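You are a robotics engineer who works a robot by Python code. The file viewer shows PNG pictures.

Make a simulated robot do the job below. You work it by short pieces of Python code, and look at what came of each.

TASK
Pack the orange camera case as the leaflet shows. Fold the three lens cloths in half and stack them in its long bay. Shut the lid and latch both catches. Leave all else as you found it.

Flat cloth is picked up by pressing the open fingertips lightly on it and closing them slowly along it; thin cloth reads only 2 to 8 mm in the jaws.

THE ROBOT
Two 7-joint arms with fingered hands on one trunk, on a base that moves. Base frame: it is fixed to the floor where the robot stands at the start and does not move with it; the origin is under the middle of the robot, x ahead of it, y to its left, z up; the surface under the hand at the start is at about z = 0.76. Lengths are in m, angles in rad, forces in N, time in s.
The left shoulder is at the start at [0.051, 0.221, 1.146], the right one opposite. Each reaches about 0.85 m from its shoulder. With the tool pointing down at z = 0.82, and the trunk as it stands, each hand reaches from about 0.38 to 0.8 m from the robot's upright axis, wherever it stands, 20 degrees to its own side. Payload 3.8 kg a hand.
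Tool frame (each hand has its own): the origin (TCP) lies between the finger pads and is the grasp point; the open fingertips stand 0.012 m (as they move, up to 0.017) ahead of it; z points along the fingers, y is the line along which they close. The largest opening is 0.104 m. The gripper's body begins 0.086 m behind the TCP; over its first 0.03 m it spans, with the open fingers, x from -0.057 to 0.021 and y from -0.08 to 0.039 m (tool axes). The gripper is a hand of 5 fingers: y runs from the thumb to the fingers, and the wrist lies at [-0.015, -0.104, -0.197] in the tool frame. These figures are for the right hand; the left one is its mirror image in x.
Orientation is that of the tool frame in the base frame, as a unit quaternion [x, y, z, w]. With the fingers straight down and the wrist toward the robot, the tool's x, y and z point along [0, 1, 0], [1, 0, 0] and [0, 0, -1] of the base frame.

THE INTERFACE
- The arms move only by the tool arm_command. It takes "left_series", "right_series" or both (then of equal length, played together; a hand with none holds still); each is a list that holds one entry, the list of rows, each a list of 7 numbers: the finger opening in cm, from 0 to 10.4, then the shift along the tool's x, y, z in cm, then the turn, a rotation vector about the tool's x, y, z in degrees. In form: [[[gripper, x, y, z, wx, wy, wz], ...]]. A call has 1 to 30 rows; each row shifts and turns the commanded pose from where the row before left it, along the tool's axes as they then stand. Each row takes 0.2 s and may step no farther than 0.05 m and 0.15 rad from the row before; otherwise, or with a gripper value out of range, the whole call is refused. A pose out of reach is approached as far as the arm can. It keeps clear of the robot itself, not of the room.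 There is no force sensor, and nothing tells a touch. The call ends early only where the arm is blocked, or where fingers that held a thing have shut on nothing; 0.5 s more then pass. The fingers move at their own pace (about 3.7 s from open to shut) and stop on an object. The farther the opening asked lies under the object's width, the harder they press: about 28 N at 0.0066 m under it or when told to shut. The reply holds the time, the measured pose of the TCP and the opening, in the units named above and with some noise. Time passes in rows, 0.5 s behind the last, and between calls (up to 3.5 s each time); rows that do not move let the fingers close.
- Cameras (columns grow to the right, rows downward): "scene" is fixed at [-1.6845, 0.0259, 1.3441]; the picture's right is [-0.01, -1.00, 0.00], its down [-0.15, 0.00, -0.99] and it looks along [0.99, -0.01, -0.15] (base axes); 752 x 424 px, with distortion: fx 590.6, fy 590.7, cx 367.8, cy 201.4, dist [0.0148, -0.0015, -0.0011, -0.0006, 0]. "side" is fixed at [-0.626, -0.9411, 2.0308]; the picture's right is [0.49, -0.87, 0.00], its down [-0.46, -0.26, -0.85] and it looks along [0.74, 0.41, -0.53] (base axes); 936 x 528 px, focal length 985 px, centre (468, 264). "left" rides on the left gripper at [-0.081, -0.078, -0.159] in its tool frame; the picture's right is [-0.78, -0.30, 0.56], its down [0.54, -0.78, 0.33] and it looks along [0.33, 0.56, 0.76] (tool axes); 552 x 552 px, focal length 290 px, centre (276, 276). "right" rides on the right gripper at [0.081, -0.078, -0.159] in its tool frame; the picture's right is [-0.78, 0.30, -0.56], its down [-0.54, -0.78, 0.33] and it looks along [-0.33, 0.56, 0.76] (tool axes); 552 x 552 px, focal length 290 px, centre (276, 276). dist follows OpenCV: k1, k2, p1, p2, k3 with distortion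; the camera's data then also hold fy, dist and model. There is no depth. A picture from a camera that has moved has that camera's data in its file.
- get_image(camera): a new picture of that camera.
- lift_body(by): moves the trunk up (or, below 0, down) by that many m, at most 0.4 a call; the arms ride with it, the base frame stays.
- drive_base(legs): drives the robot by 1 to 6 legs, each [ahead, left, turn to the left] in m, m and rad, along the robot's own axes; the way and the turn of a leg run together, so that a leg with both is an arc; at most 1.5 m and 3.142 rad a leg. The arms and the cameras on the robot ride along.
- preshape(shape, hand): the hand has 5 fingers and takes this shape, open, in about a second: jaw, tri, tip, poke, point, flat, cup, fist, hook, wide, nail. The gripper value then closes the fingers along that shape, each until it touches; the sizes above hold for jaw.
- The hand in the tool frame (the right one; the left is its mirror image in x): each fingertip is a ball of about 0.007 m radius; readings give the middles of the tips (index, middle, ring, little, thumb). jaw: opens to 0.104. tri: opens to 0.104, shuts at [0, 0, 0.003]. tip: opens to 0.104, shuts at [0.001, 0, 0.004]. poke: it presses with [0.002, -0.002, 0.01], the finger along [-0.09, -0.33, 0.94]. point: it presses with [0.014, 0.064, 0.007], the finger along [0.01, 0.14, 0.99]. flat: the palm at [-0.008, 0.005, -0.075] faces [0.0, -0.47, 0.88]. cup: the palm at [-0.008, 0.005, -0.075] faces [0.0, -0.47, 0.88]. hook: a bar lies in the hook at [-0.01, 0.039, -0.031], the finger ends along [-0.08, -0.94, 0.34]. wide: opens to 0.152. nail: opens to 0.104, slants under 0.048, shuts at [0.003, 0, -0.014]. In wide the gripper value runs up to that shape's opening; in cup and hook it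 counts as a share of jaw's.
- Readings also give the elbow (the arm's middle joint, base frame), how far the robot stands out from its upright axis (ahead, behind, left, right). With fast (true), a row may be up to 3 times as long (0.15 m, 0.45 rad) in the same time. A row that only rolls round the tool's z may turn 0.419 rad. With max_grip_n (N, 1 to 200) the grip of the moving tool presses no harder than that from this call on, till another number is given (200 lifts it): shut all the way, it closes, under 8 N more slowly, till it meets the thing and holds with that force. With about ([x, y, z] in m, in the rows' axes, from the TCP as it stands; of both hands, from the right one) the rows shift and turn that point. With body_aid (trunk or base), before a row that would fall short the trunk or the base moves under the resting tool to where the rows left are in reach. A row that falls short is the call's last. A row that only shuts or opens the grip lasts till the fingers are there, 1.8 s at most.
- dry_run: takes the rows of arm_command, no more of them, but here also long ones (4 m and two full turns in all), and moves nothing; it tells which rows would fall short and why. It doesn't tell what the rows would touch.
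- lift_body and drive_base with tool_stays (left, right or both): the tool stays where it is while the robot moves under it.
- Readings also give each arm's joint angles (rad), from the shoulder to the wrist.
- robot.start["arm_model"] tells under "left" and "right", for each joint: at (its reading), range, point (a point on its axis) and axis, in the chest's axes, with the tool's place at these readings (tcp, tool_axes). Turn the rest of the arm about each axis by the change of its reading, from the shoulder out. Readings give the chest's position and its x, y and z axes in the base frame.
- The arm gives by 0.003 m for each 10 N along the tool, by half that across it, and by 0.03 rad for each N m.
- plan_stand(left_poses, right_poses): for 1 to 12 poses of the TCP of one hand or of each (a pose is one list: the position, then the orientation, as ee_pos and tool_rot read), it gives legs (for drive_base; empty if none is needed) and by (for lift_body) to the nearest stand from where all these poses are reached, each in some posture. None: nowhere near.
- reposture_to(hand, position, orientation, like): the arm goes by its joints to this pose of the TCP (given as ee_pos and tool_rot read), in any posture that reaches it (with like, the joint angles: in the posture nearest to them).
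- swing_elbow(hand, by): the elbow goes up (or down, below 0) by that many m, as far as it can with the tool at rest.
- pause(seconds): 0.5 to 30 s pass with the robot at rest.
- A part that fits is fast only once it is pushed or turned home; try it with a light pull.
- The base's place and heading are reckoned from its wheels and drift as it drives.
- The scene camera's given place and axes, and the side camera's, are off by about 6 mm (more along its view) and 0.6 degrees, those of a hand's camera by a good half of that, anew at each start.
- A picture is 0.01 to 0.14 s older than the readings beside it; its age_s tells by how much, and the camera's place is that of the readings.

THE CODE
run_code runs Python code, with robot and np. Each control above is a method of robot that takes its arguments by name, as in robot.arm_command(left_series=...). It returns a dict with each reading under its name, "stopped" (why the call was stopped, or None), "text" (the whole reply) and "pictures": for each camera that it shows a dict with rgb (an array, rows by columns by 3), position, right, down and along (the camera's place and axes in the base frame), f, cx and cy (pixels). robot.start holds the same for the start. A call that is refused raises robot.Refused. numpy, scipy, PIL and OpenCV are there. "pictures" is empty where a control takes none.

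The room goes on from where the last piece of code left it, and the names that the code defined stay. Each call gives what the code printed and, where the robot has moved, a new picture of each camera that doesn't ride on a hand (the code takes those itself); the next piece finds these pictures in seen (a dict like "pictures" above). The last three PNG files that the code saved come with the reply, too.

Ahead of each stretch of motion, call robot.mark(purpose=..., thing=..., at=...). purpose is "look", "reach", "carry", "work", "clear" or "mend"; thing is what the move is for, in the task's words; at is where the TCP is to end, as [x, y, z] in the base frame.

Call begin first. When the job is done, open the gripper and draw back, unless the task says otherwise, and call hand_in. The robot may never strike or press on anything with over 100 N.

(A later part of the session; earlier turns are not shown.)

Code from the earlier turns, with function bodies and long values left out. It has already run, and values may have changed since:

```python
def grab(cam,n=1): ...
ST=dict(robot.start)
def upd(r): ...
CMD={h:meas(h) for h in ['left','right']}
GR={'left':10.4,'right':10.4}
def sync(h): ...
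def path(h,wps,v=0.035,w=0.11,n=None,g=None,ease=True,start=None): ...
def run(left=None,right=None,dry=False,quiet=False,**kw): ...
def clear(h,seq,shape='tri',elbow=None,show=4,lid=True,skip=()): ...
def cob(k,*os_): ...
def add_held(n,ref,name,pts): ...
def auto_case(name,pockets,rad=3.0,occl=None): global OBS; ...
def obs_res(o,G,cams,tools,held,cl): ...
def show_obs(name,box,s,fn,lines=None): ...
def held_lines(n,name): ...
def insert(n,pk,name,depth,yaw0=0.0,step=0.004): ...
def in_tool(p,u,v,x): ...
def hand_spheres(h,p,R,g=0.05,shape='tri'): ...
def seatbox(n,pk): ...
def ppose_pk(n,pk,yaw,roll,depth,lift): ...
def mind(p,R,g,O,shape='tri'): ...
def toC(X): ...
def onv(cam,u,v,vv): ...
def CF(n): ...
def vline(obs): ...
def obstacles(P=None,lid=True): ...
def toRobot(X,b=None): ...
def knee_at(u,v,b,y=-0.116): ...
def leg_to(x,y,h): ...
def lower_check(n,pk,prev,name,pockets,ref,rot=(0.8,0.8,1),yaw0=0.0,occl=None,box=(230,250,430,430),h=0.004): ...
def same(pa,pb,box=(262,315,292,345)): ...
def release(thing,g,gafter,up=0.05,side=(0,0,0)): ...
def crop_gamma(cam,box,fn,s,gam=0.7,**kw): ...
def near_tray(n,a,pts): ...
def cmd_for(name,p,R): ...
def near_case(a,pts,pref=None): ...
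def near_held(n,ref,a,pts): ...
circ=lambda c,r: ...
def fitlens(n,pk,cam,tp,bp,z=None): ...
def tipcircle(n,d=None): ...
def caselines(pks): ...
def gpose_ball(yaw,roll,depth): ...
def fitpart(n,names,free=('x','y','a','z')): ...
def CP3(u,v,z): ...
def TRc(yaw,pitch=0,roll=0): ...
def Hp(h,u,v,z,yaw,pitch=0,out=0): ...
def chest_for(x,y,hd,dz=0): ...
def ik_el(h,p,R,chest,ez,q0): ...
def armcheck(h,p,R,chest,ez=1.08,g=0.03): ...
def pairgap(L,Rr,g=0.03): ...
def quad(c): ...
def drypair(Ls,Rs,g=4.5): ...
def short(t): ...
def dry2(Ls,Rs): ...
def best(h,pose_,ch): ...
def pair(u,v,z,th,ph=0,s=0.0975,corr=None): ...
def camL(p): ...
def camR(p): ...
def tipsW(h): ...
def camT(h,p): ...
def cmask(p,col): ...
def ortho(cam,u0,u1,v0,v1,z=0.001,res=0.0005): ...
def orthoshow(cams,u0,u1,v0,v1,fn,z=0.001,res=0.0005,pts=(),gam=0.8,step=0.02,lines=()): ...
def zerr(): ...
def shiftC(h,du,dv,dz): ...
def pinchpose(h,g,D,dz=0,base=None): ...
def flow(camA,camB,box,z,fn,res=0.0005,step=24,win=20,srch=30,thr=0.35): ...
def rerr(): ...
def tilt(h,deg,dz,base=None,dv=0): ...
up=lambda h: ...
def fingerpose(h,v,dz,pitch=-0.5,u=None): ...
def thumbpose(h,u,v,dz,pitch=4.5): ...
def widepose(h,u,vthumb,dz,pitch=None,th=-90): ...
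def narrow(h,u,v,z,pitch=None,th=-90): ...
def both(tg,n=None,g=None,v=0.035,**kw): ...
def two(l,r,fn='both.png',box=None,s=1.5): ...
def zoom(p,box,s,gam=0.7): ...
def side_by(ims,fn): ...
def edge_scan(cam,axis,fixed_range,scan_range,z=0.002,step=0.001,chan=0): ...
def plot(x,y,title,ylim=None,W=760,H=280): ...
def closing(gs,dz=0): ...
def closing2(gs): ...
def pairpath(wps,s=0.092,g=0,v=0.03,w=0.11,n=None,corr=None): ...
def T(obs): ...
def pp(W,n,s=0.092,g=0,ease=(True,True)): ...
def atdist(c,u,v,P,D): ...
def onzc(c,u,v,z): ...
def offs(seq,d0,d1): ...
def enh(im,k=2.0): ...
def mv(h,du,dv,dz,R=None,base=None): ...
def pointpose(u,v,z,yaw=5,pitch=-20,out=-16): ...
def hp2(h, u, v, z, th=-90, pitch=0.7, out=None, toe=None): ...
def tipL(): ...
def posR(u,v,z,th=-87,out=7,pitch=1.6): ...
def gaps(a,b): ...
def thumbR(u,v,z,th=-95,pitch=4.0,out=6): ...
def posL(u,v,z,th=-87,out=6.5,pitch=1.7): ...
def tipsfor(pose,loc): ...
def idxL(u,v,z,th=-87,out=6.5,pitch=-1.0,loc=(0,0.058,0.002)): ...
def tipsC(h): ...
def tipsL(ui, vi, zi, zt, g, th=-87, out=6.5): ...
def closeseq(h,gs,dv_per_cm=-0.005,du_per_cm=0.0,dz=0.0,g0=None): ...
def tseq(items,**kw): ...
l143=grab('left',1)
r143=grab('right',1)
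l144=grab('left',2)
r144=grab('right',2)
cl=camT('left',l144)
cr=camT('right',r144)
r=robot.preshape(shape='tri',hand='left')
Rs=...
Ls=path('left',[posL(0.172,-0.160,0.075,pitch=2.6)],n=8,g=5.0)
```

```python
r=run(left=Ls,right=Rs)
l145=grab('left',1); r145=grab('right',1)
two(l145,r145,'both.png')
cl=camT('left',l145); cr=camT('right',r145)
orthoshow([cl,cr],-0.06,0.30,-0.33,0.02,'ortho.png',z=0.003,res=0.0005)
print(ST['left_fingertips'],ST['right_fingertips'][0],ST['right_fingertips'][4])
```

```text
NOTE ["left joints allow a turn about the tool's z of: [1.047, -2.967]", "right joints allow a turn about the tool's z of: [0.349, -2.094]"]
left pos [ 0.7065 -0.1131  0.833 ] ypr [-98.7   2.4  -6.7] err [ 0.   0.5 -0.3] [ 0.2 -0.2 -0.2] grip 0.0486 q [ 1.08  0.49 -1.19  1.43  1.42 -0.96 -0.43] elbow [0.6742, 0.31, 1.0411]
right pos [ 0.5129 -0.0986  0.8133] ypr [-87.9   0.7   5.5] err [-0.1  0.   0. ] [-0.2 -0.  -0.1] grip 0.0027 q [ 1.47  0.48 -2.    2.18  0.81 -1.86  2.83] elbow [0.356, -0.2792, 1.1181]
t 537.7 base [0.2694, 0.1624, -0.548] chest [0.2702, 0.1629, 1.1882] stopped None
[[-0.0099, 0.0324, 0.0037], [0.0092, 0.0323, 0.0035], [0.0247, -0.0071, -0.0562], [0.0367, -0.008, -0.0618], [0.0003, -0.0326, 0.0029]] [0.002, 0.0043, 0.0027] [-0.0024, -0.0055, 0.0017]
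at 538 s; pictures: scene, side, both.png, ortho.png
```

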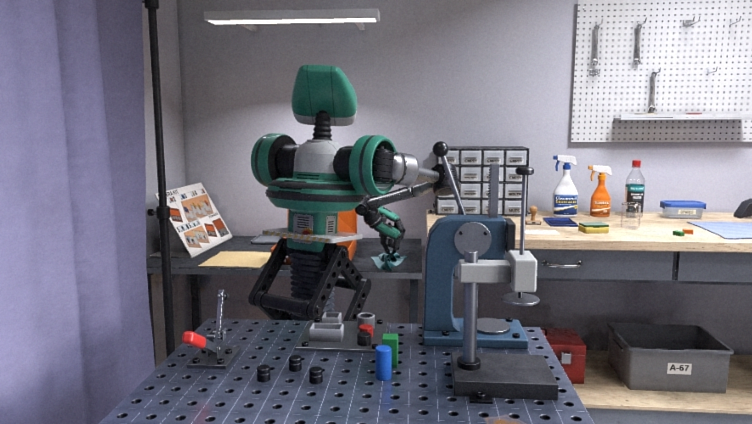

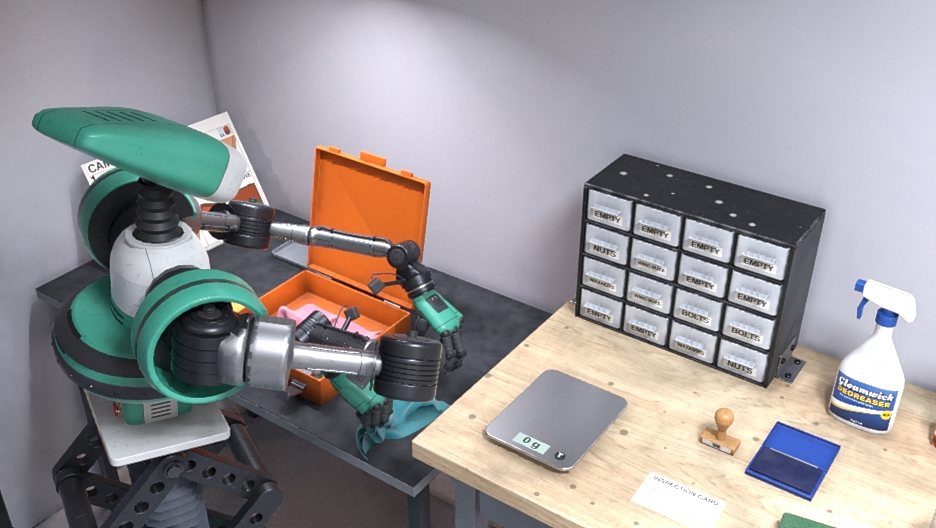

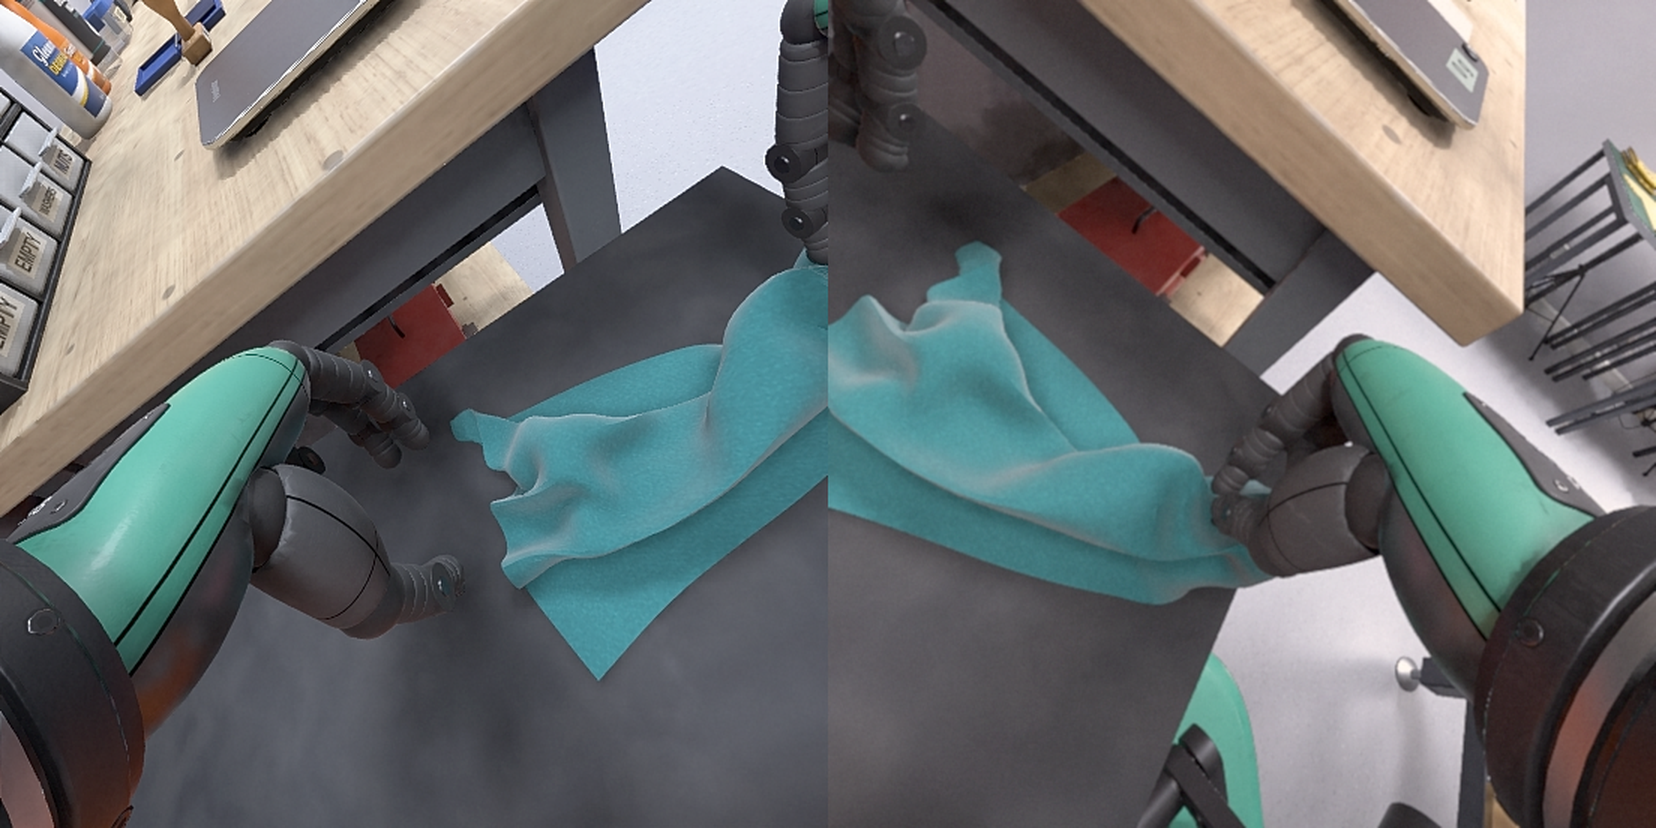

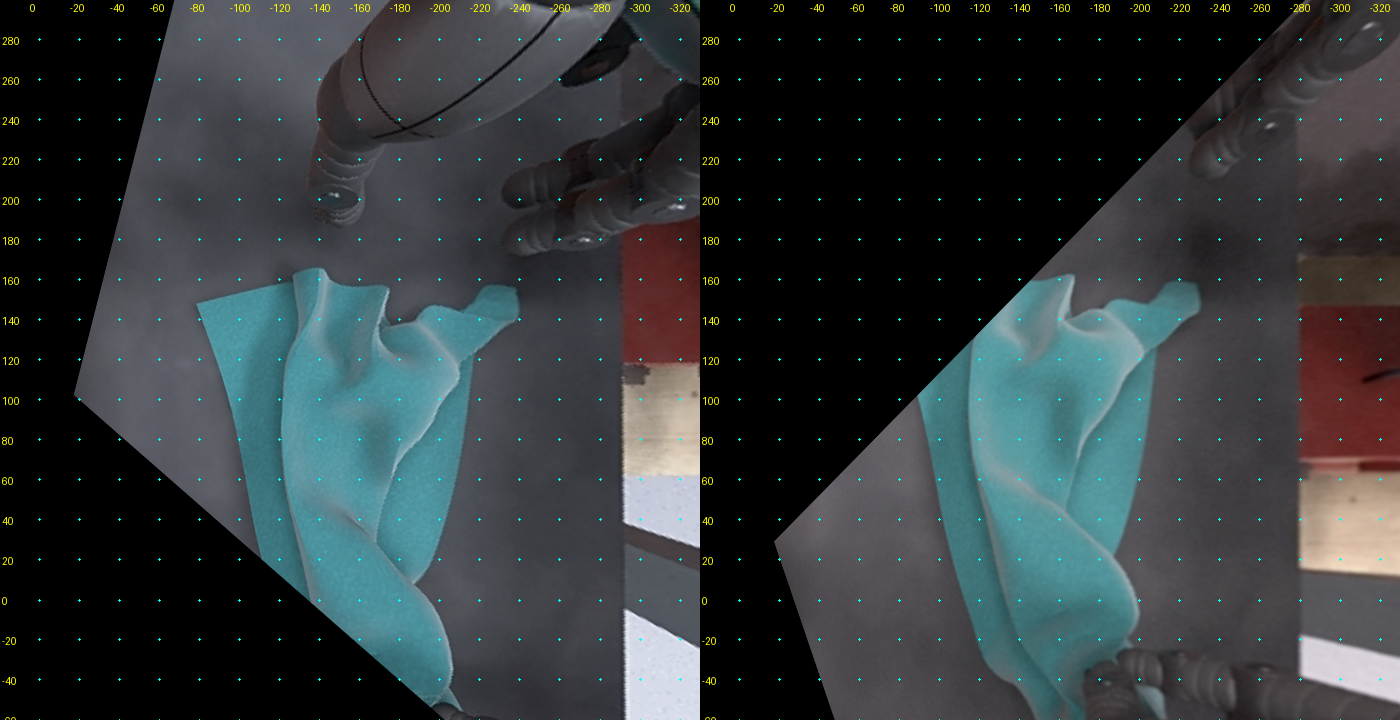

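```python
for outR,zR,uR in [(5.5,0.055,-0.022),(10,0.06,-0.03),(13,0.06,-0.034),(13,0.075,-0.03),(8,0.06,-0.045)]:
    Rs=path('right',[posR(uR,-0.165,zR,th=-90,out=outR,pitch=0.5)],n=8,g=0)
    Ls=path('left',[posL(0.135,-0.167,0.04,pitch=3.5),posL(0.128,-0.1675,0.028,pitch=3.5),posL(0.128,-0.1675,0.014,pitch=3.5)],n=8,g=3.5)
    print(outR,zR,uR,gaps(Ls,Rs),dry2(Ls,Rs))
side_by([zoom(l145,(290,250,440,400),5),zoom(r145,(0,150,150,300),5)],'z.png')
```

```text
5.5 0.055 -0.022 [0.015, 0.004, -0.004, -0.011, -0.014, -0.013, -0.006, -0.003] every row is in reach
10 0.06 -0.03 [0.017, 0.009, 0.004, 0.002, 0.002, 0.007, 0.015, 0.019] every row is in reach
13 0.06 -0.034 [0.018, 0.012, 0.01, 0.009, 0.011, 0.017, 0.027, 0.031] every row is in reach
13 0.075 -0.03 [0.017, 0.011, 0.009, 0.01, 0.014, 0.022, 0.033, 0.039] every row is in reach
8 0.06 -0.045 [0.017, 0.011, 0.008, 0.006, 0.007, 0.012, 0.02, 0.024] every row is in reach
at 538 s; pictures: scene, side, z.png
```

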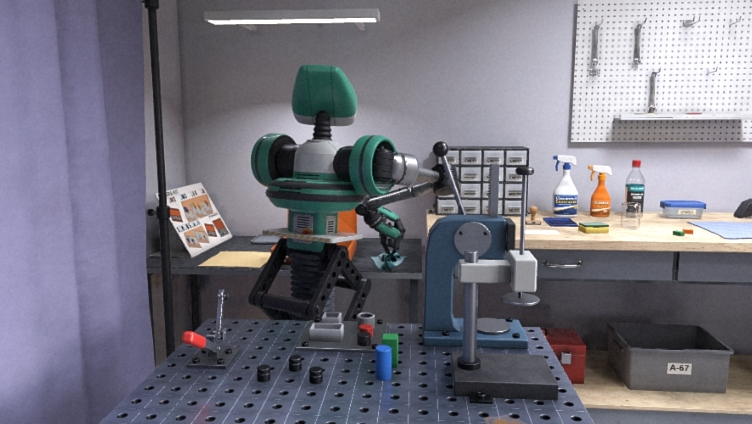

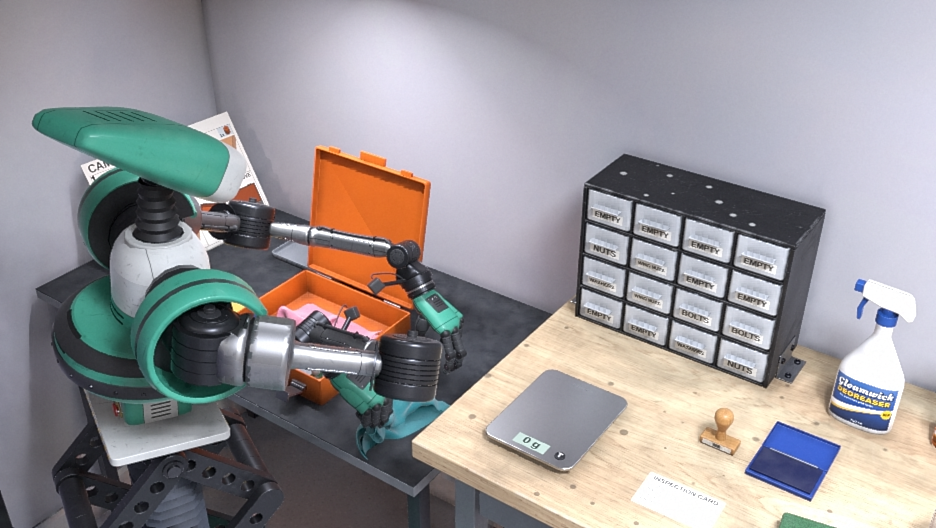

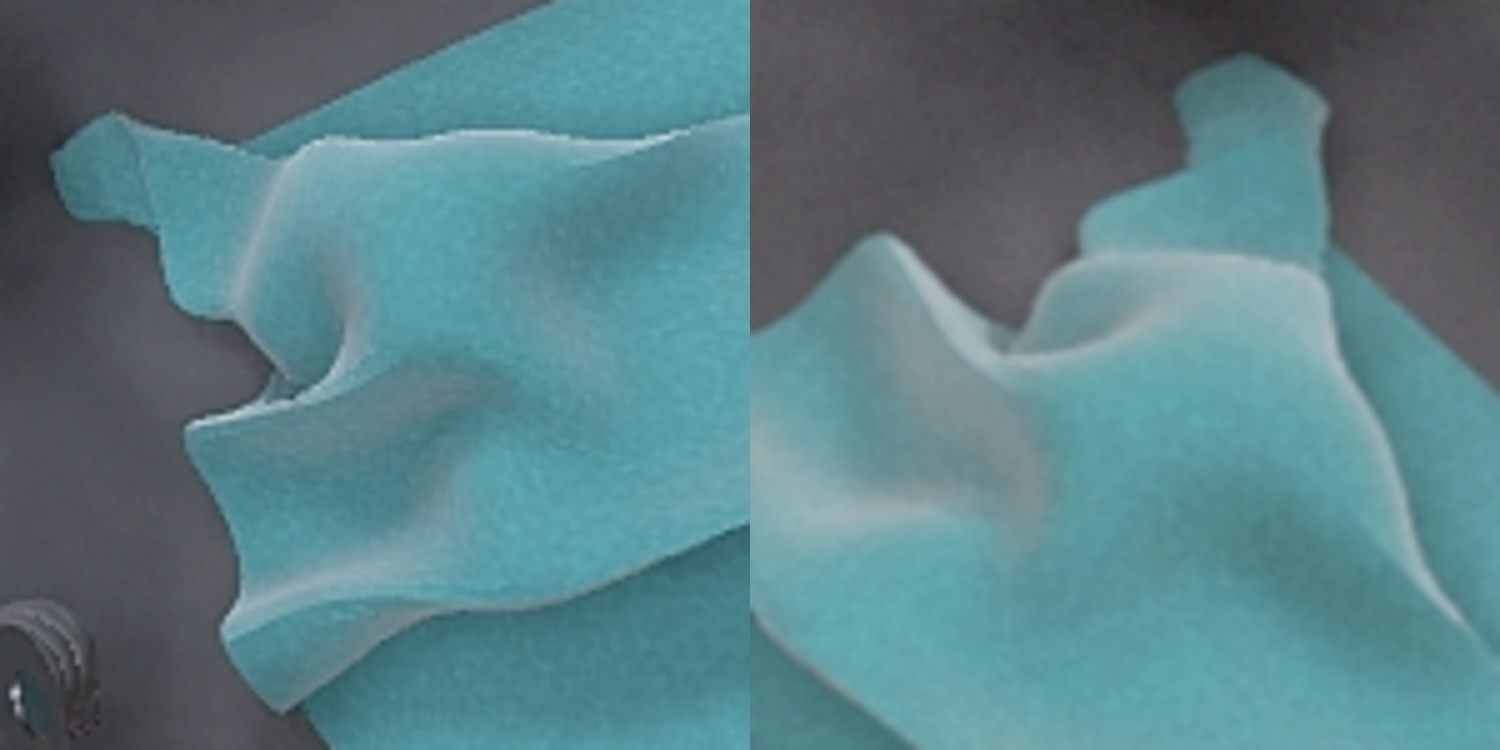

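```python
Rs=path('right',[posR(-0.032,-0.165,0.07,th=-90,out=13,pitch=0.5)],n=5,g=0)
Rs=Rs+[Rs[-1]]*4
Ls=path('left',[posL(0.145,-0.166,0.048,pitch=3.5),posL(0.131,-0.1675,0.032,pitch=3.5),posL(0.130,-0.1675,0.0145,pitch=3.5)],n=9,g=3.3)
print(gaps(Ls,Rs))
r=run(left=Ls,right=Rs)
print(tipsC('left'),ST['left_fingertips'],zerr())
l146=grab('left',1); r146=grab('right',1)
side_by([zoom(l146,(230,260,400,430),4.4),zoom(r146,(0,120,170,290),4.4)],'z.png')
```

```text
[0.021, 0.022, 0.026, 0.03, 0.029, 0.026, 0.03, 0.035, 0.038]
NOTE ["left joints allow a turn about the tool's z of: [1.222, -2.967]", "right joints allow a turn about the tool's z of: [0.175, -2.094]"]
left pos [ 0.6637 -0.1169  0.774 ] ypr [-99.    3.3  -6.5] err [-0.2 -0.2  1.2] [ 0.2 -0.   0.1] grip 0.0323 q [ 0.96  0.46 -1.24  1.44  1.32 -0.83 -0.4 ] elbow [0.656, 0.3109, 1.0131]
right pos [ 0.5029 -0.0973  0.8284] ypr [-87.7   0.4  12.9] err [-0.1  0.3  0.1] [ 0.2 -0.1 -0.1] grip 0.0027 q [ 1.48  0.55 -2.03  2.31  0.69 -1.88  2.93] elbow [0.3409, -0.2899, 1.1211]
t 540.0 base [0.2694, 0.1623, -0.548] chest [0.27, 0.1629, 1.1882] stopped None
(array([ 0.1194, -0.1916,  0.0142]), array([ 0.1302, -0.1441,  0.0112])) [[-0.0087, 0.0243, 0.0039], [0.0087, 0.0226, 0.0042], [0.0247, -0.0071, -0.0562], [0.0361, -0.0083, -0.0624], [-0.0005, -0.0238, 0.0032]] {'left': np.float64(1.2), 'right': np.float64(0.1)}
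at 540 s; pictures: scene, side, z.png
```

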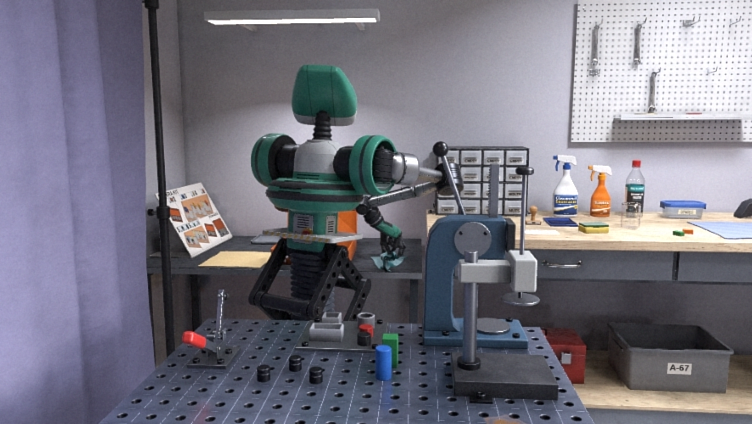

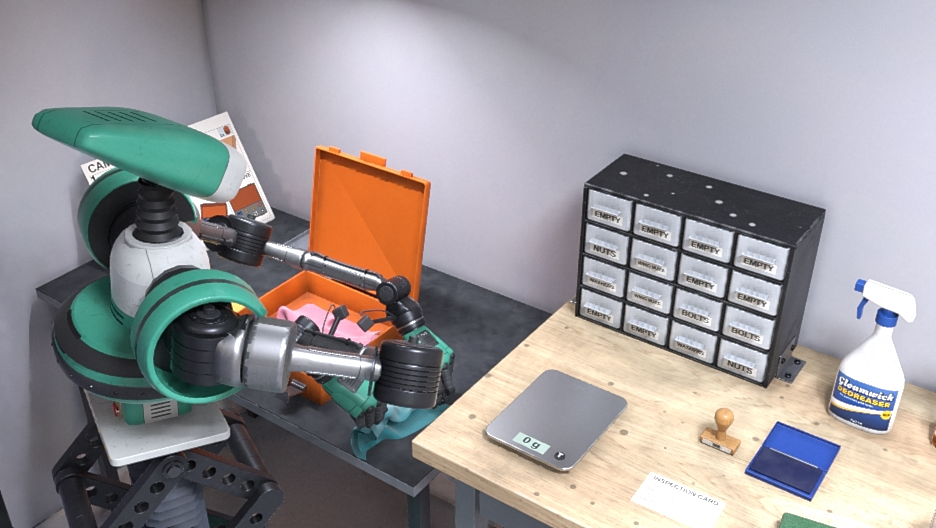

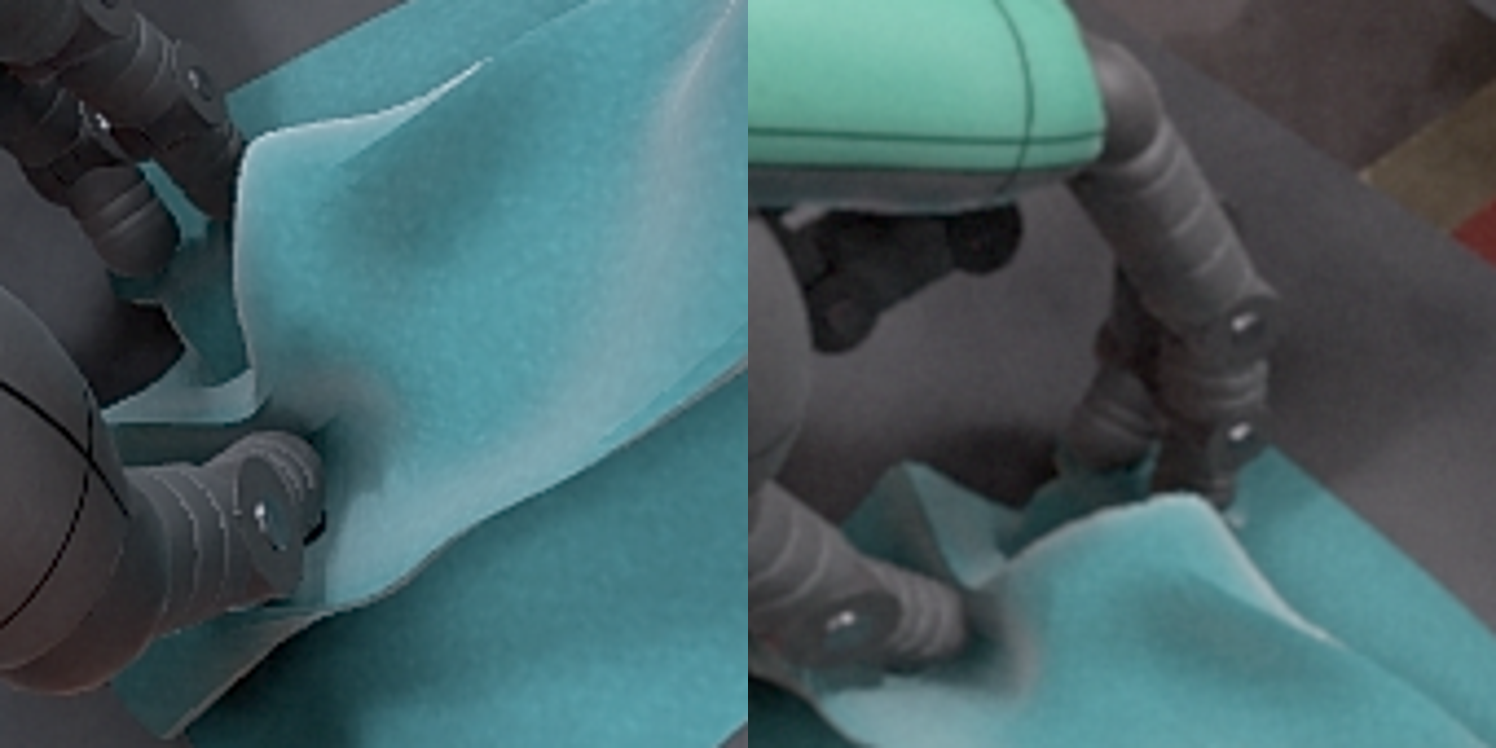

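```python
seq=closeseq('left',[2.8,2.3,1.8,1.3,0.8,0.3,0,0,0],dv_per_cm=+0.0014,du_per_cm=-0.0006,dz=[-0.001,-0.0015,-0.0015,-0.0015,-0.001,-0.0005,0,0,0])
r=run(left=seq)
print(tipsC('left'),ST['left_fingertips'],zerr())
l147=grab('left',1); r147=grab('right',1)
side_by([zoom(l147,(230,260,400,430),4.4),zoom(r147,(0,120,170,290),4.4)],'z.png')
```

```text
NOTE ["left joints allow a turn about the tool's z of: [1.222, -3.142]"]
left pos [ 0.6618 -0.1118  0.774 ] ypr [-99.    3.3  -6.5] err [-0.6  0.1  1.2] [ 0.2 -0.   0.1] grip 0.0071 q [ 0.96  0.48 -1.24  1.47  1.31 -0.83 -0.39] elbow [0.6561, 0.3161, 1.0131]
t 542.7 base [0.2695, 0.1624, -0.548] chest [0.2698, 0.1629, 1.1882] stopped None
(array([ 0.1209, -0.1746,  0.013 ]), array([ 0.126 , -0.1596,  0.015 ])) [[-0.0054, 0.0119, 0.0041], [0.0145, 0.0071, 0.0018], [0.025, -0.0037, -0.0649], [0.037, -0.0068, -0.07], [-0.0015, -0.0032, 0.0007]] {'left': np.float64(1.2), 'right': np.float64(0.1)}
at 543 s; pictures: scene, side, z.png
```

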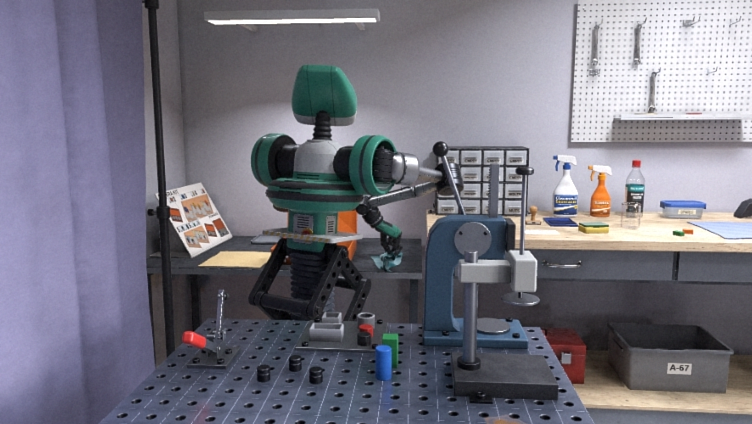

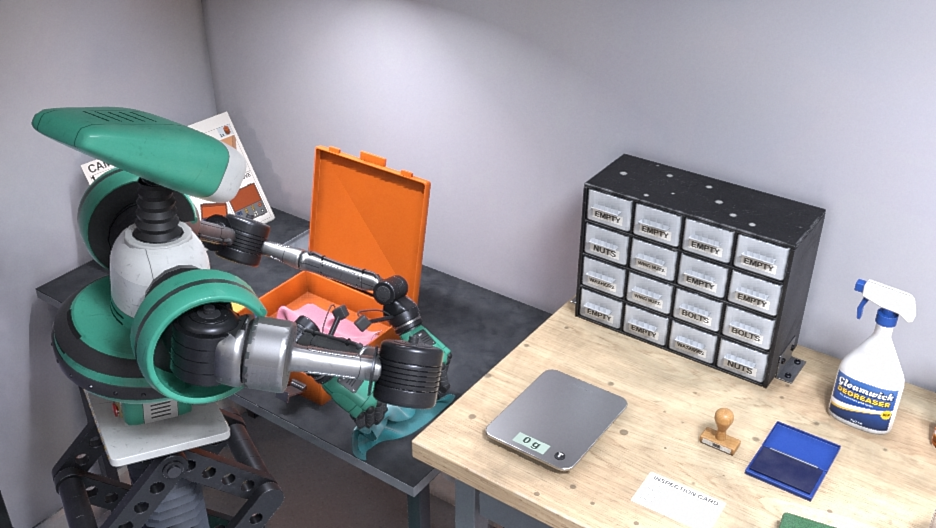

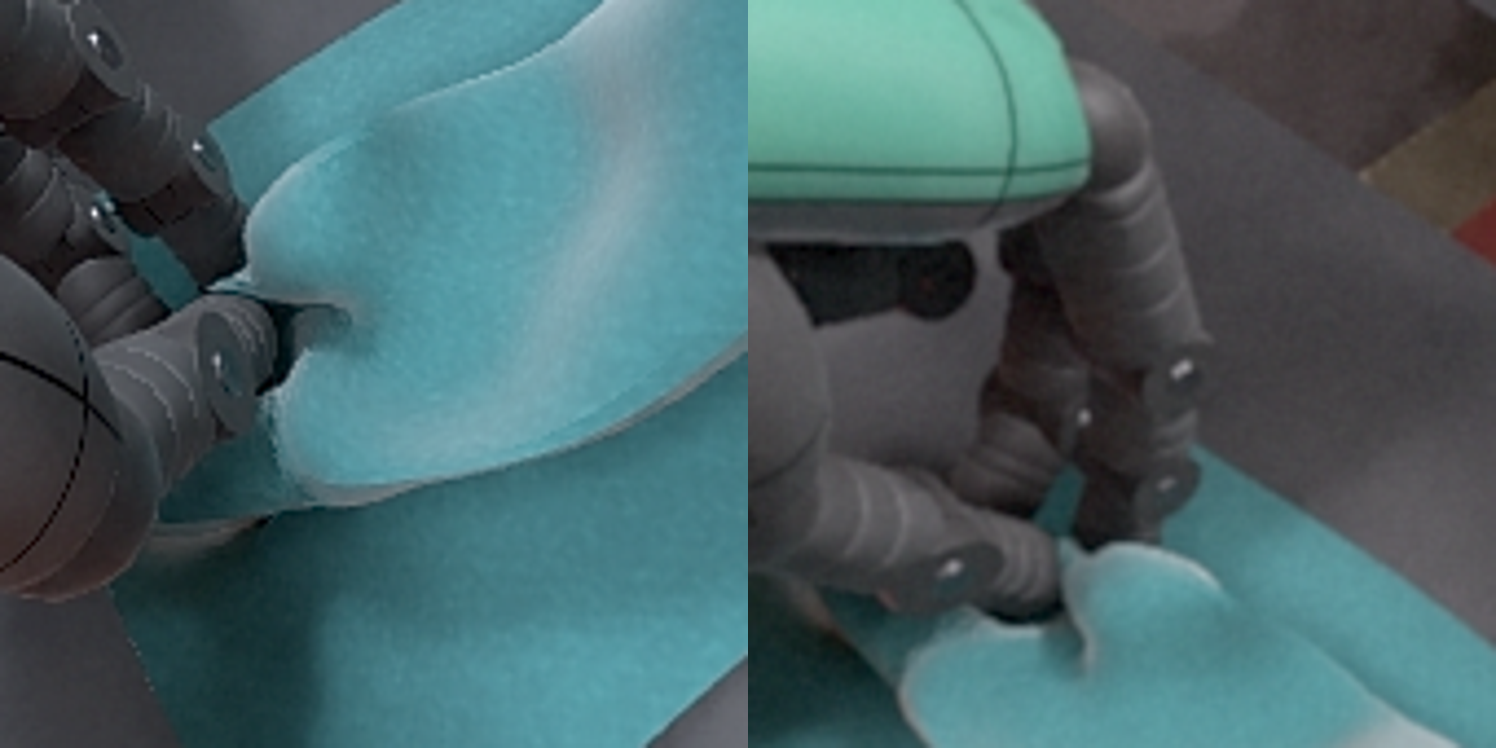

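```python
robot.mark(purpose='carry',thing='teal lens cloth',at=[float(x) for x in pair(0.169,0.157,0.035,0,7,s=0.094)[1][0]])
Ls=path('left',[posL(0.133,-0.162,0.035,pitch=2.5,out=7),posL(0.148,-0.160,0.062,pitch=1.5,out=7.5),posL(0.160,-0.158,0.09,th=-89,pitch=0.5,out=7.5)],n=10,g=0)
Rs=path('right',[posR(-0.03,-0.162,0.078,th=-90,out=12,pitch=0.3),posR(-0.022,-0.158,0.09,th=-90,out=8,pitch=0)],n=10,g=0)
print(gaps(Ls,Rs))
r=run(left=Ls,right=Rs)
print(ST['left_fingertips'],ST['right_fingertips'][0],ST['right_fingertips'][4])
l148=grab('left',1); r148=grab('right',1)
two(l148,r148,'both.png')
```

```text
[0.034, 0.03, 0.026, 0.024, 0.023, 0.022, 0.021, 0.021, 0.021, 0.021]
NOTE ["left joints allow a turn about the tool's z of: [1.222, -3.142]", "right joints allow a turn about the tool's z of: [0.175, -1.047]"]
left pos [ 0.6942 -0.11    0.8488] ypr [-100.7    0.6   -7.4] err [-0.5  0.3  0.5] [-0.1  0.1 -0.2] grip 0.001 q [ 1.11  0.49 -1.19  1.47  1.43 -1.02 -0.39] elbow [0.6781, 0.3079, 1.0469]
right pos [ 0.5138 -0.0915  0.8488] ypr [-87.8   0.2   8.1] err [0.1 0.2 0.5] [-0.1  0.1 -0.1] grip 0.0024 q [ 1.52  0.51 -1.94  2.27  0.85 -1.92  2.86] elbow [0.3544, -0.2842, 1.131]
t 545.3 base [0.2694, 0.1623, -0.548] chest [0.2703, 0.1627, 1.1872] stopped None
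[[-0.0079, 0.0098, 0.004], [0.0098, -0.0069, -0.0057], [0.025, -0.0037, -0.0649], [0.037, -0.0068, -0.07], [0.003, 0.0103, -0.0042]] [0.002, 0.0043, 0.0027] [-0.0035, -0.0062, 0.0022]
at 545 s; pictures: scene, side, both.png
```

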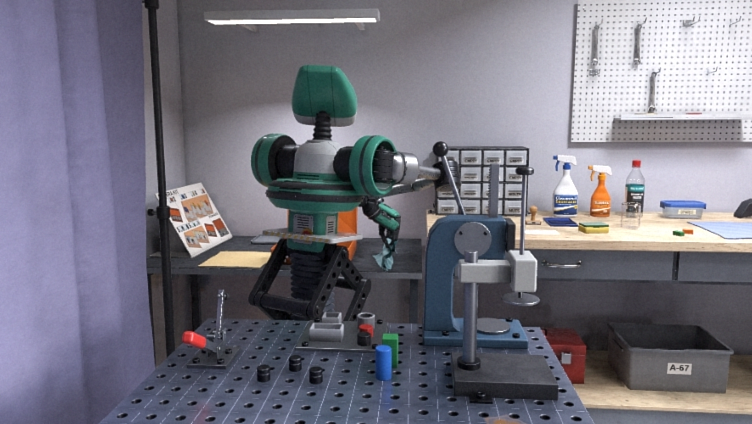

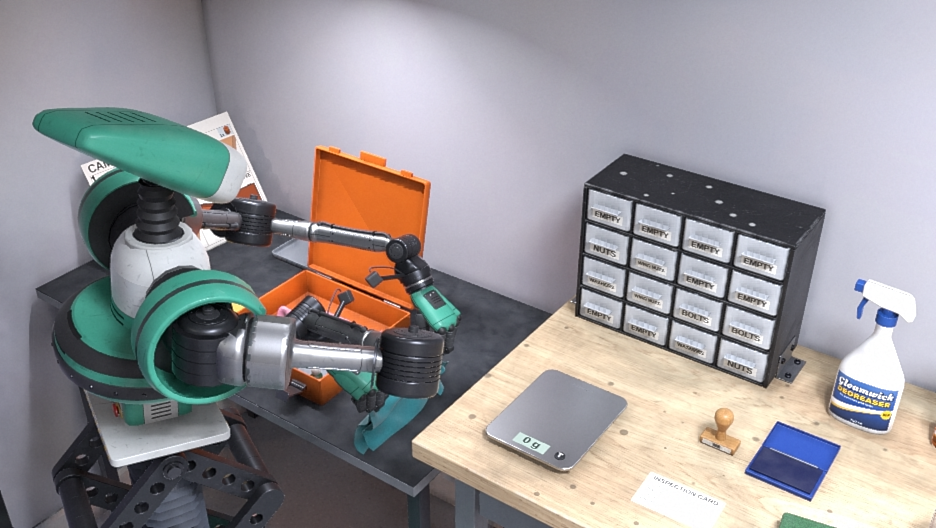

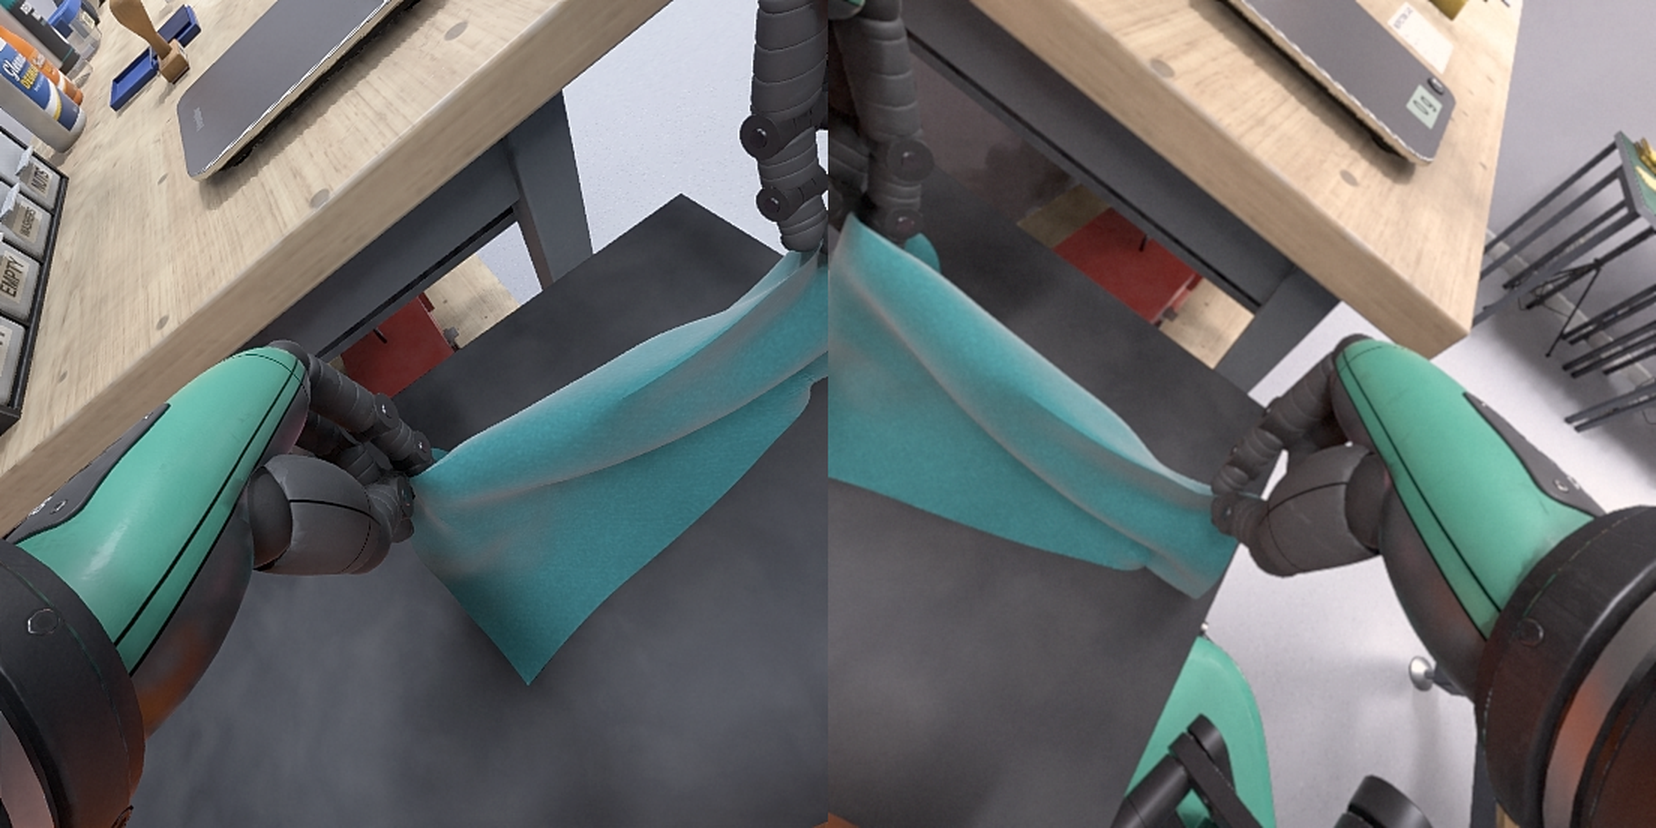

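```python
side_by([zoom(l148,(210,240,350,380),5),zoom(r148,(0,90,140,230),5)],'z0.png')
W=[(0.08,-0.150,0.13,-88,0),(0.10,-0.125,0.185,-78,0)]
Ls=path('left',[pair(*w,s=0.093)[0] for w in W],n=9,g=0)
Rs=path('right',[pair(*w,s=0.093)[1] for w in W],n=9,g=0)
print(gaps(Ls,Rs))
r=run(left=Ls,right=Rs)
print(ST['left_fingertips'],ST['right_fingertips'][0],ST['right_fingertips'][4])
l149=grab('left',1); r149=grab('right',1)
two(l149,r149,'both.png')
```

```text
[0.021, 0.021, 0.02, 0.018, 0.019, 0.019, 0.018, 0.018, 0.018]
NOTE ["left joints allow a turn about the tool's z of: [1.745, -3.491]", "right joints allow a turn about the tool's z of: [0.524, -0.698]"]
left pos [ 0.7298 -0.0616  0.9464] ypr [-89.8   0.2  -7.1] err [-1.5 -0.1 -0.3] [-0.2 -0.1 -0.1] grip 0.001 q [ 1.2   0.7  -1.09  1.7   1.44 -1.14 -0.13] elbow [0.6939, 0.3602, 1.0872]
right pos [ 0.5468 -0.0809  0.9471] ypr [-76.   -0.    5.5] err [1.2 0.4 0.3] [0.  0.  0.1] grip 0.0017 q [ 1.88  0.48 -1.87  2.31  1.16 -1.81  2.62] elbow [0.362, -0.279, 1.2313]
t 547.7 base [0.2694, 0.1623, -0.548] chest [0.2701, 0.1626, 1.1881] stopped None
[[-0.0079, 0.0098, 0.004], [0.0098, -0.0069, -0.0057], [0.025, -0.0037, -0.0649], [0.037, -0.0068, -0.07], [0.003, 0.0103, -0.0042]] [0.0029, 0.0024, 0.0017] [-0.0048, -0.0052, 0.0011]
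at 548 s; pictures: scene, side, z0.png, both.png
```

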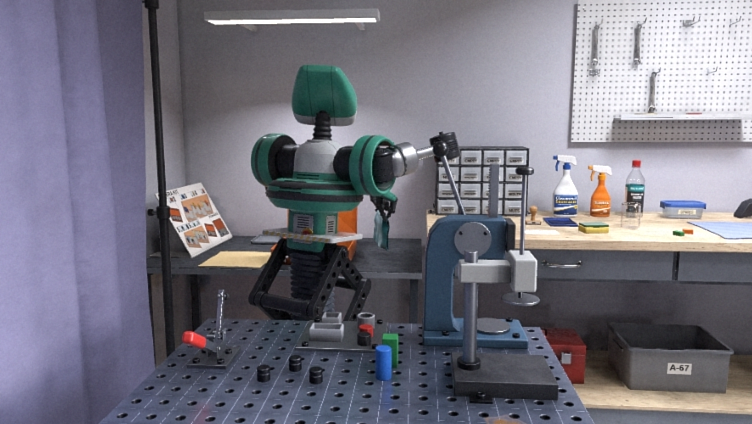

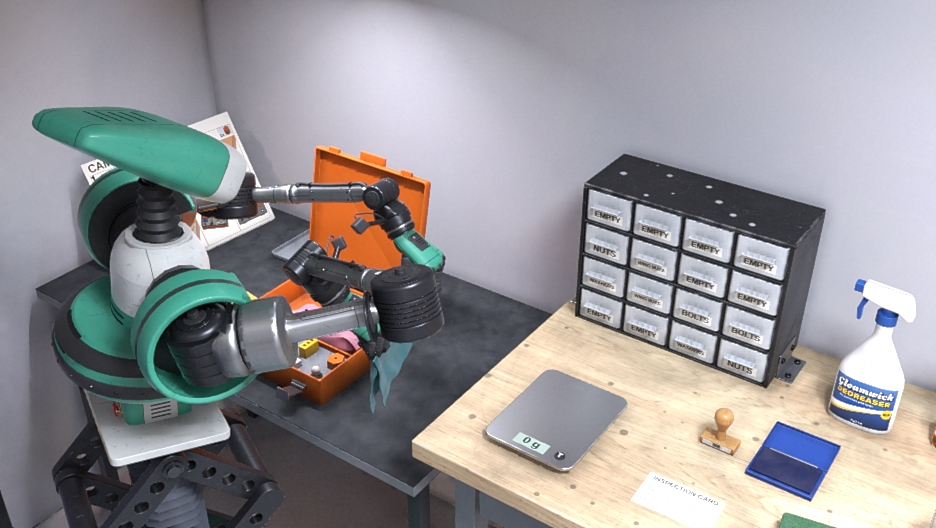

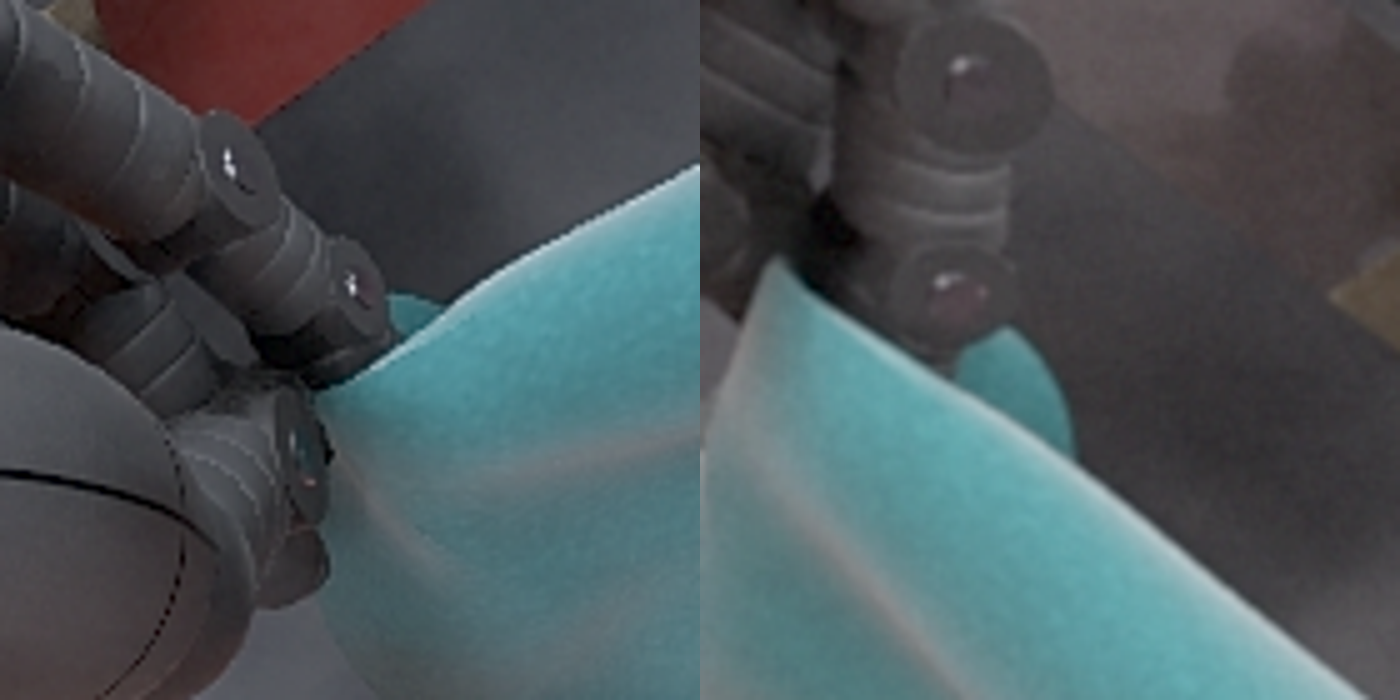

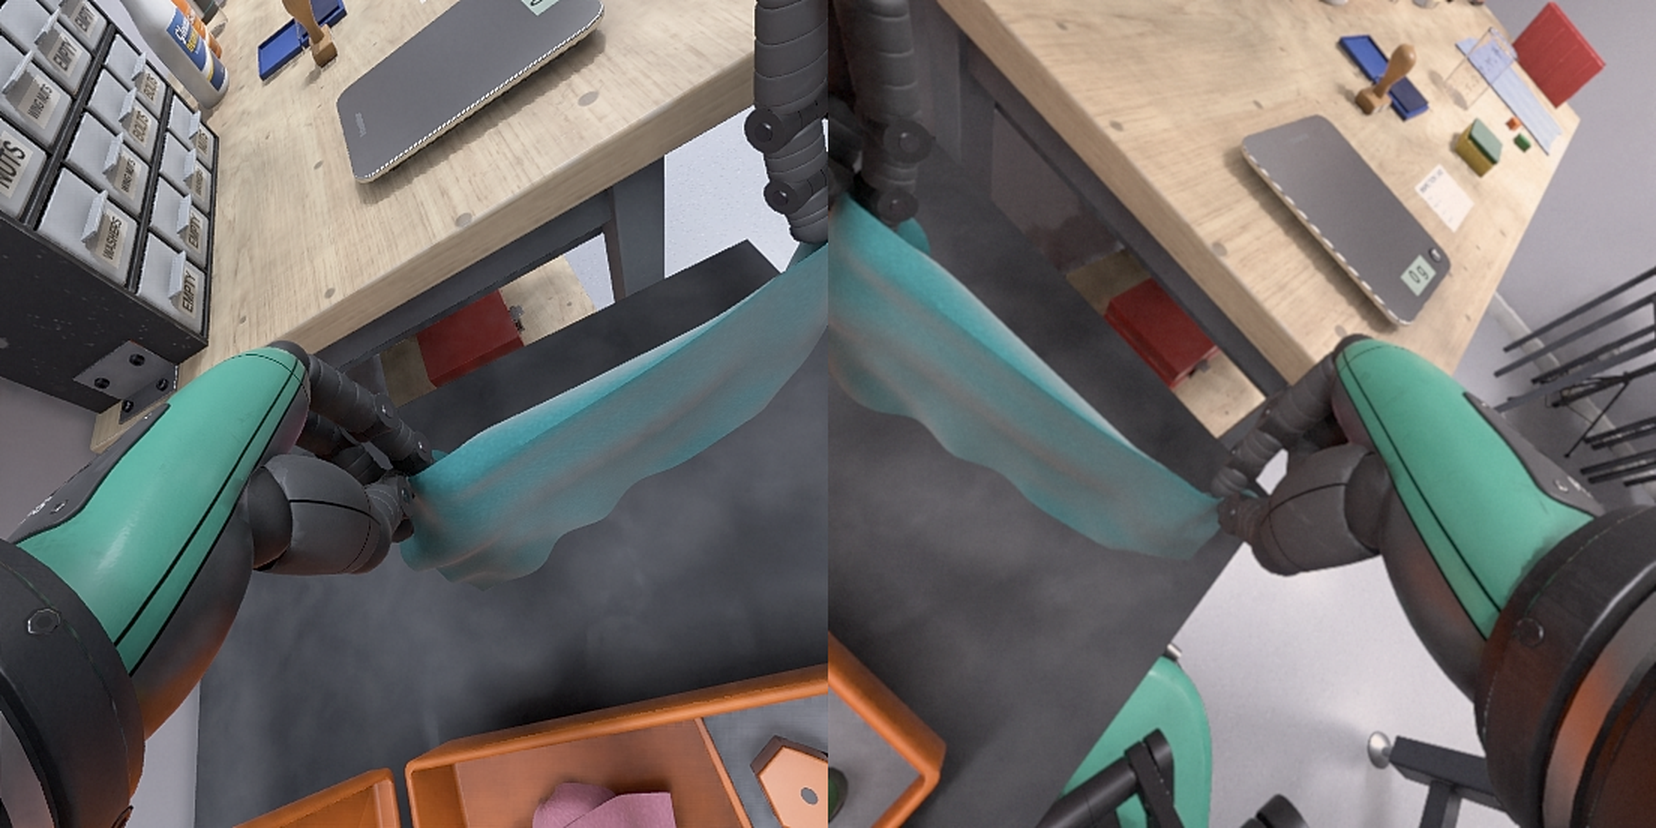

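```python
W=[(0.10,-0.125,0.185,-78,0),(0.135,-0.05,0.215,-55,0),(0.17,0.02,0.218,-34,0),(0.205,0.08,0.216,-18,2),(0.24,0.135,0.208,-5,5),(0.262,0.155,0.185,0,9)]
Ls,Rs=pp(W,17,s=0.093,g=0)
print(gaps(Ls,Rs)); clear('left',Ls,shape='tri'); clear('right',Rs,shape='tip')
d=dry2(Ls,Rs); print(d)
if 'every row' in d:
    r=run(left=Ls,right=Rs,max_grip_n=14)
    print(ST['left_fingertips'],ST['right_fingertips'][0],ST['right_fingertips'][4])
    l150=grab('left',1); r150=grab('right',1)
    two(l150,r150,'both.png')
```

```text
[0.018, 0.018, 0.018, 0.018, 0.018, 0.018, 0.018, 0.018, 0.018, 0.018, 0.018, 0.018, 0.018, 0.018, 0.018, 0.018, 0.018]
clear: [('lid', np.float64(0.035), 'ring', 16), ('wB', np.float64(0.118), 'finger', 16), ('wL', np.float64(0.126), 'finger', 16), ('wR', np.float64(0.144), 'thumb', 2)]
clear: [('lid', np.float64(0.034), 'ring', 16), ('wB', np.float64(0.119), 'thumb', 16), ('wR', np.float64(0.128), 'thumb', 16), ('bench', np.float64(0.153), 'ring', 0)]
every row is in reach
NOTE ["left joints allow a turn about the tool's z of: [0.349, -2.094]", "right joints allow a turn about the tool's z of: [1.047, -0.524]"]
left pos [0.8373 0.2828 0.9474] ypr [-12.2   9.1  -6.1] err [-0.1 -0.7  0.7] [-0.1 -0.1  0.2] grip 0.0 q [ 1.02  1.88 -1.21  2.33  0.74 -0.74  1.31] elbow [0.5309, 0.598, 1.2289]
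right pos [0.8173 0.0998 0.9471] ypr [2.3 8.9 4.5] err [-0.9  2.1  0.4] [ 0.1  0.3 -0.1] grip 0.0 q [ 1.74 -0.04 -1.81  1.41  0.95 -0.84  1.22] elbow [0.458, -0.164, 1.1961]
t 552.1 base [0.2694, 0.1623, -0.548] chest [0.2704, 0.1626, 1.1873] stopped None
[[-0.0119, 0.0104, 0.0047], [0.0099, -0.0067, -0.0041], [0.025, -0.0037, -0.0649], [0.037, -0.0068, -0.07], [0.0016, 0.0101, -0.003]] [0.0018, 0.0033, 0.0034] [-0.0072, -0.005, 0.0015]
at 552 s; pictures: scene, side, both.png
```

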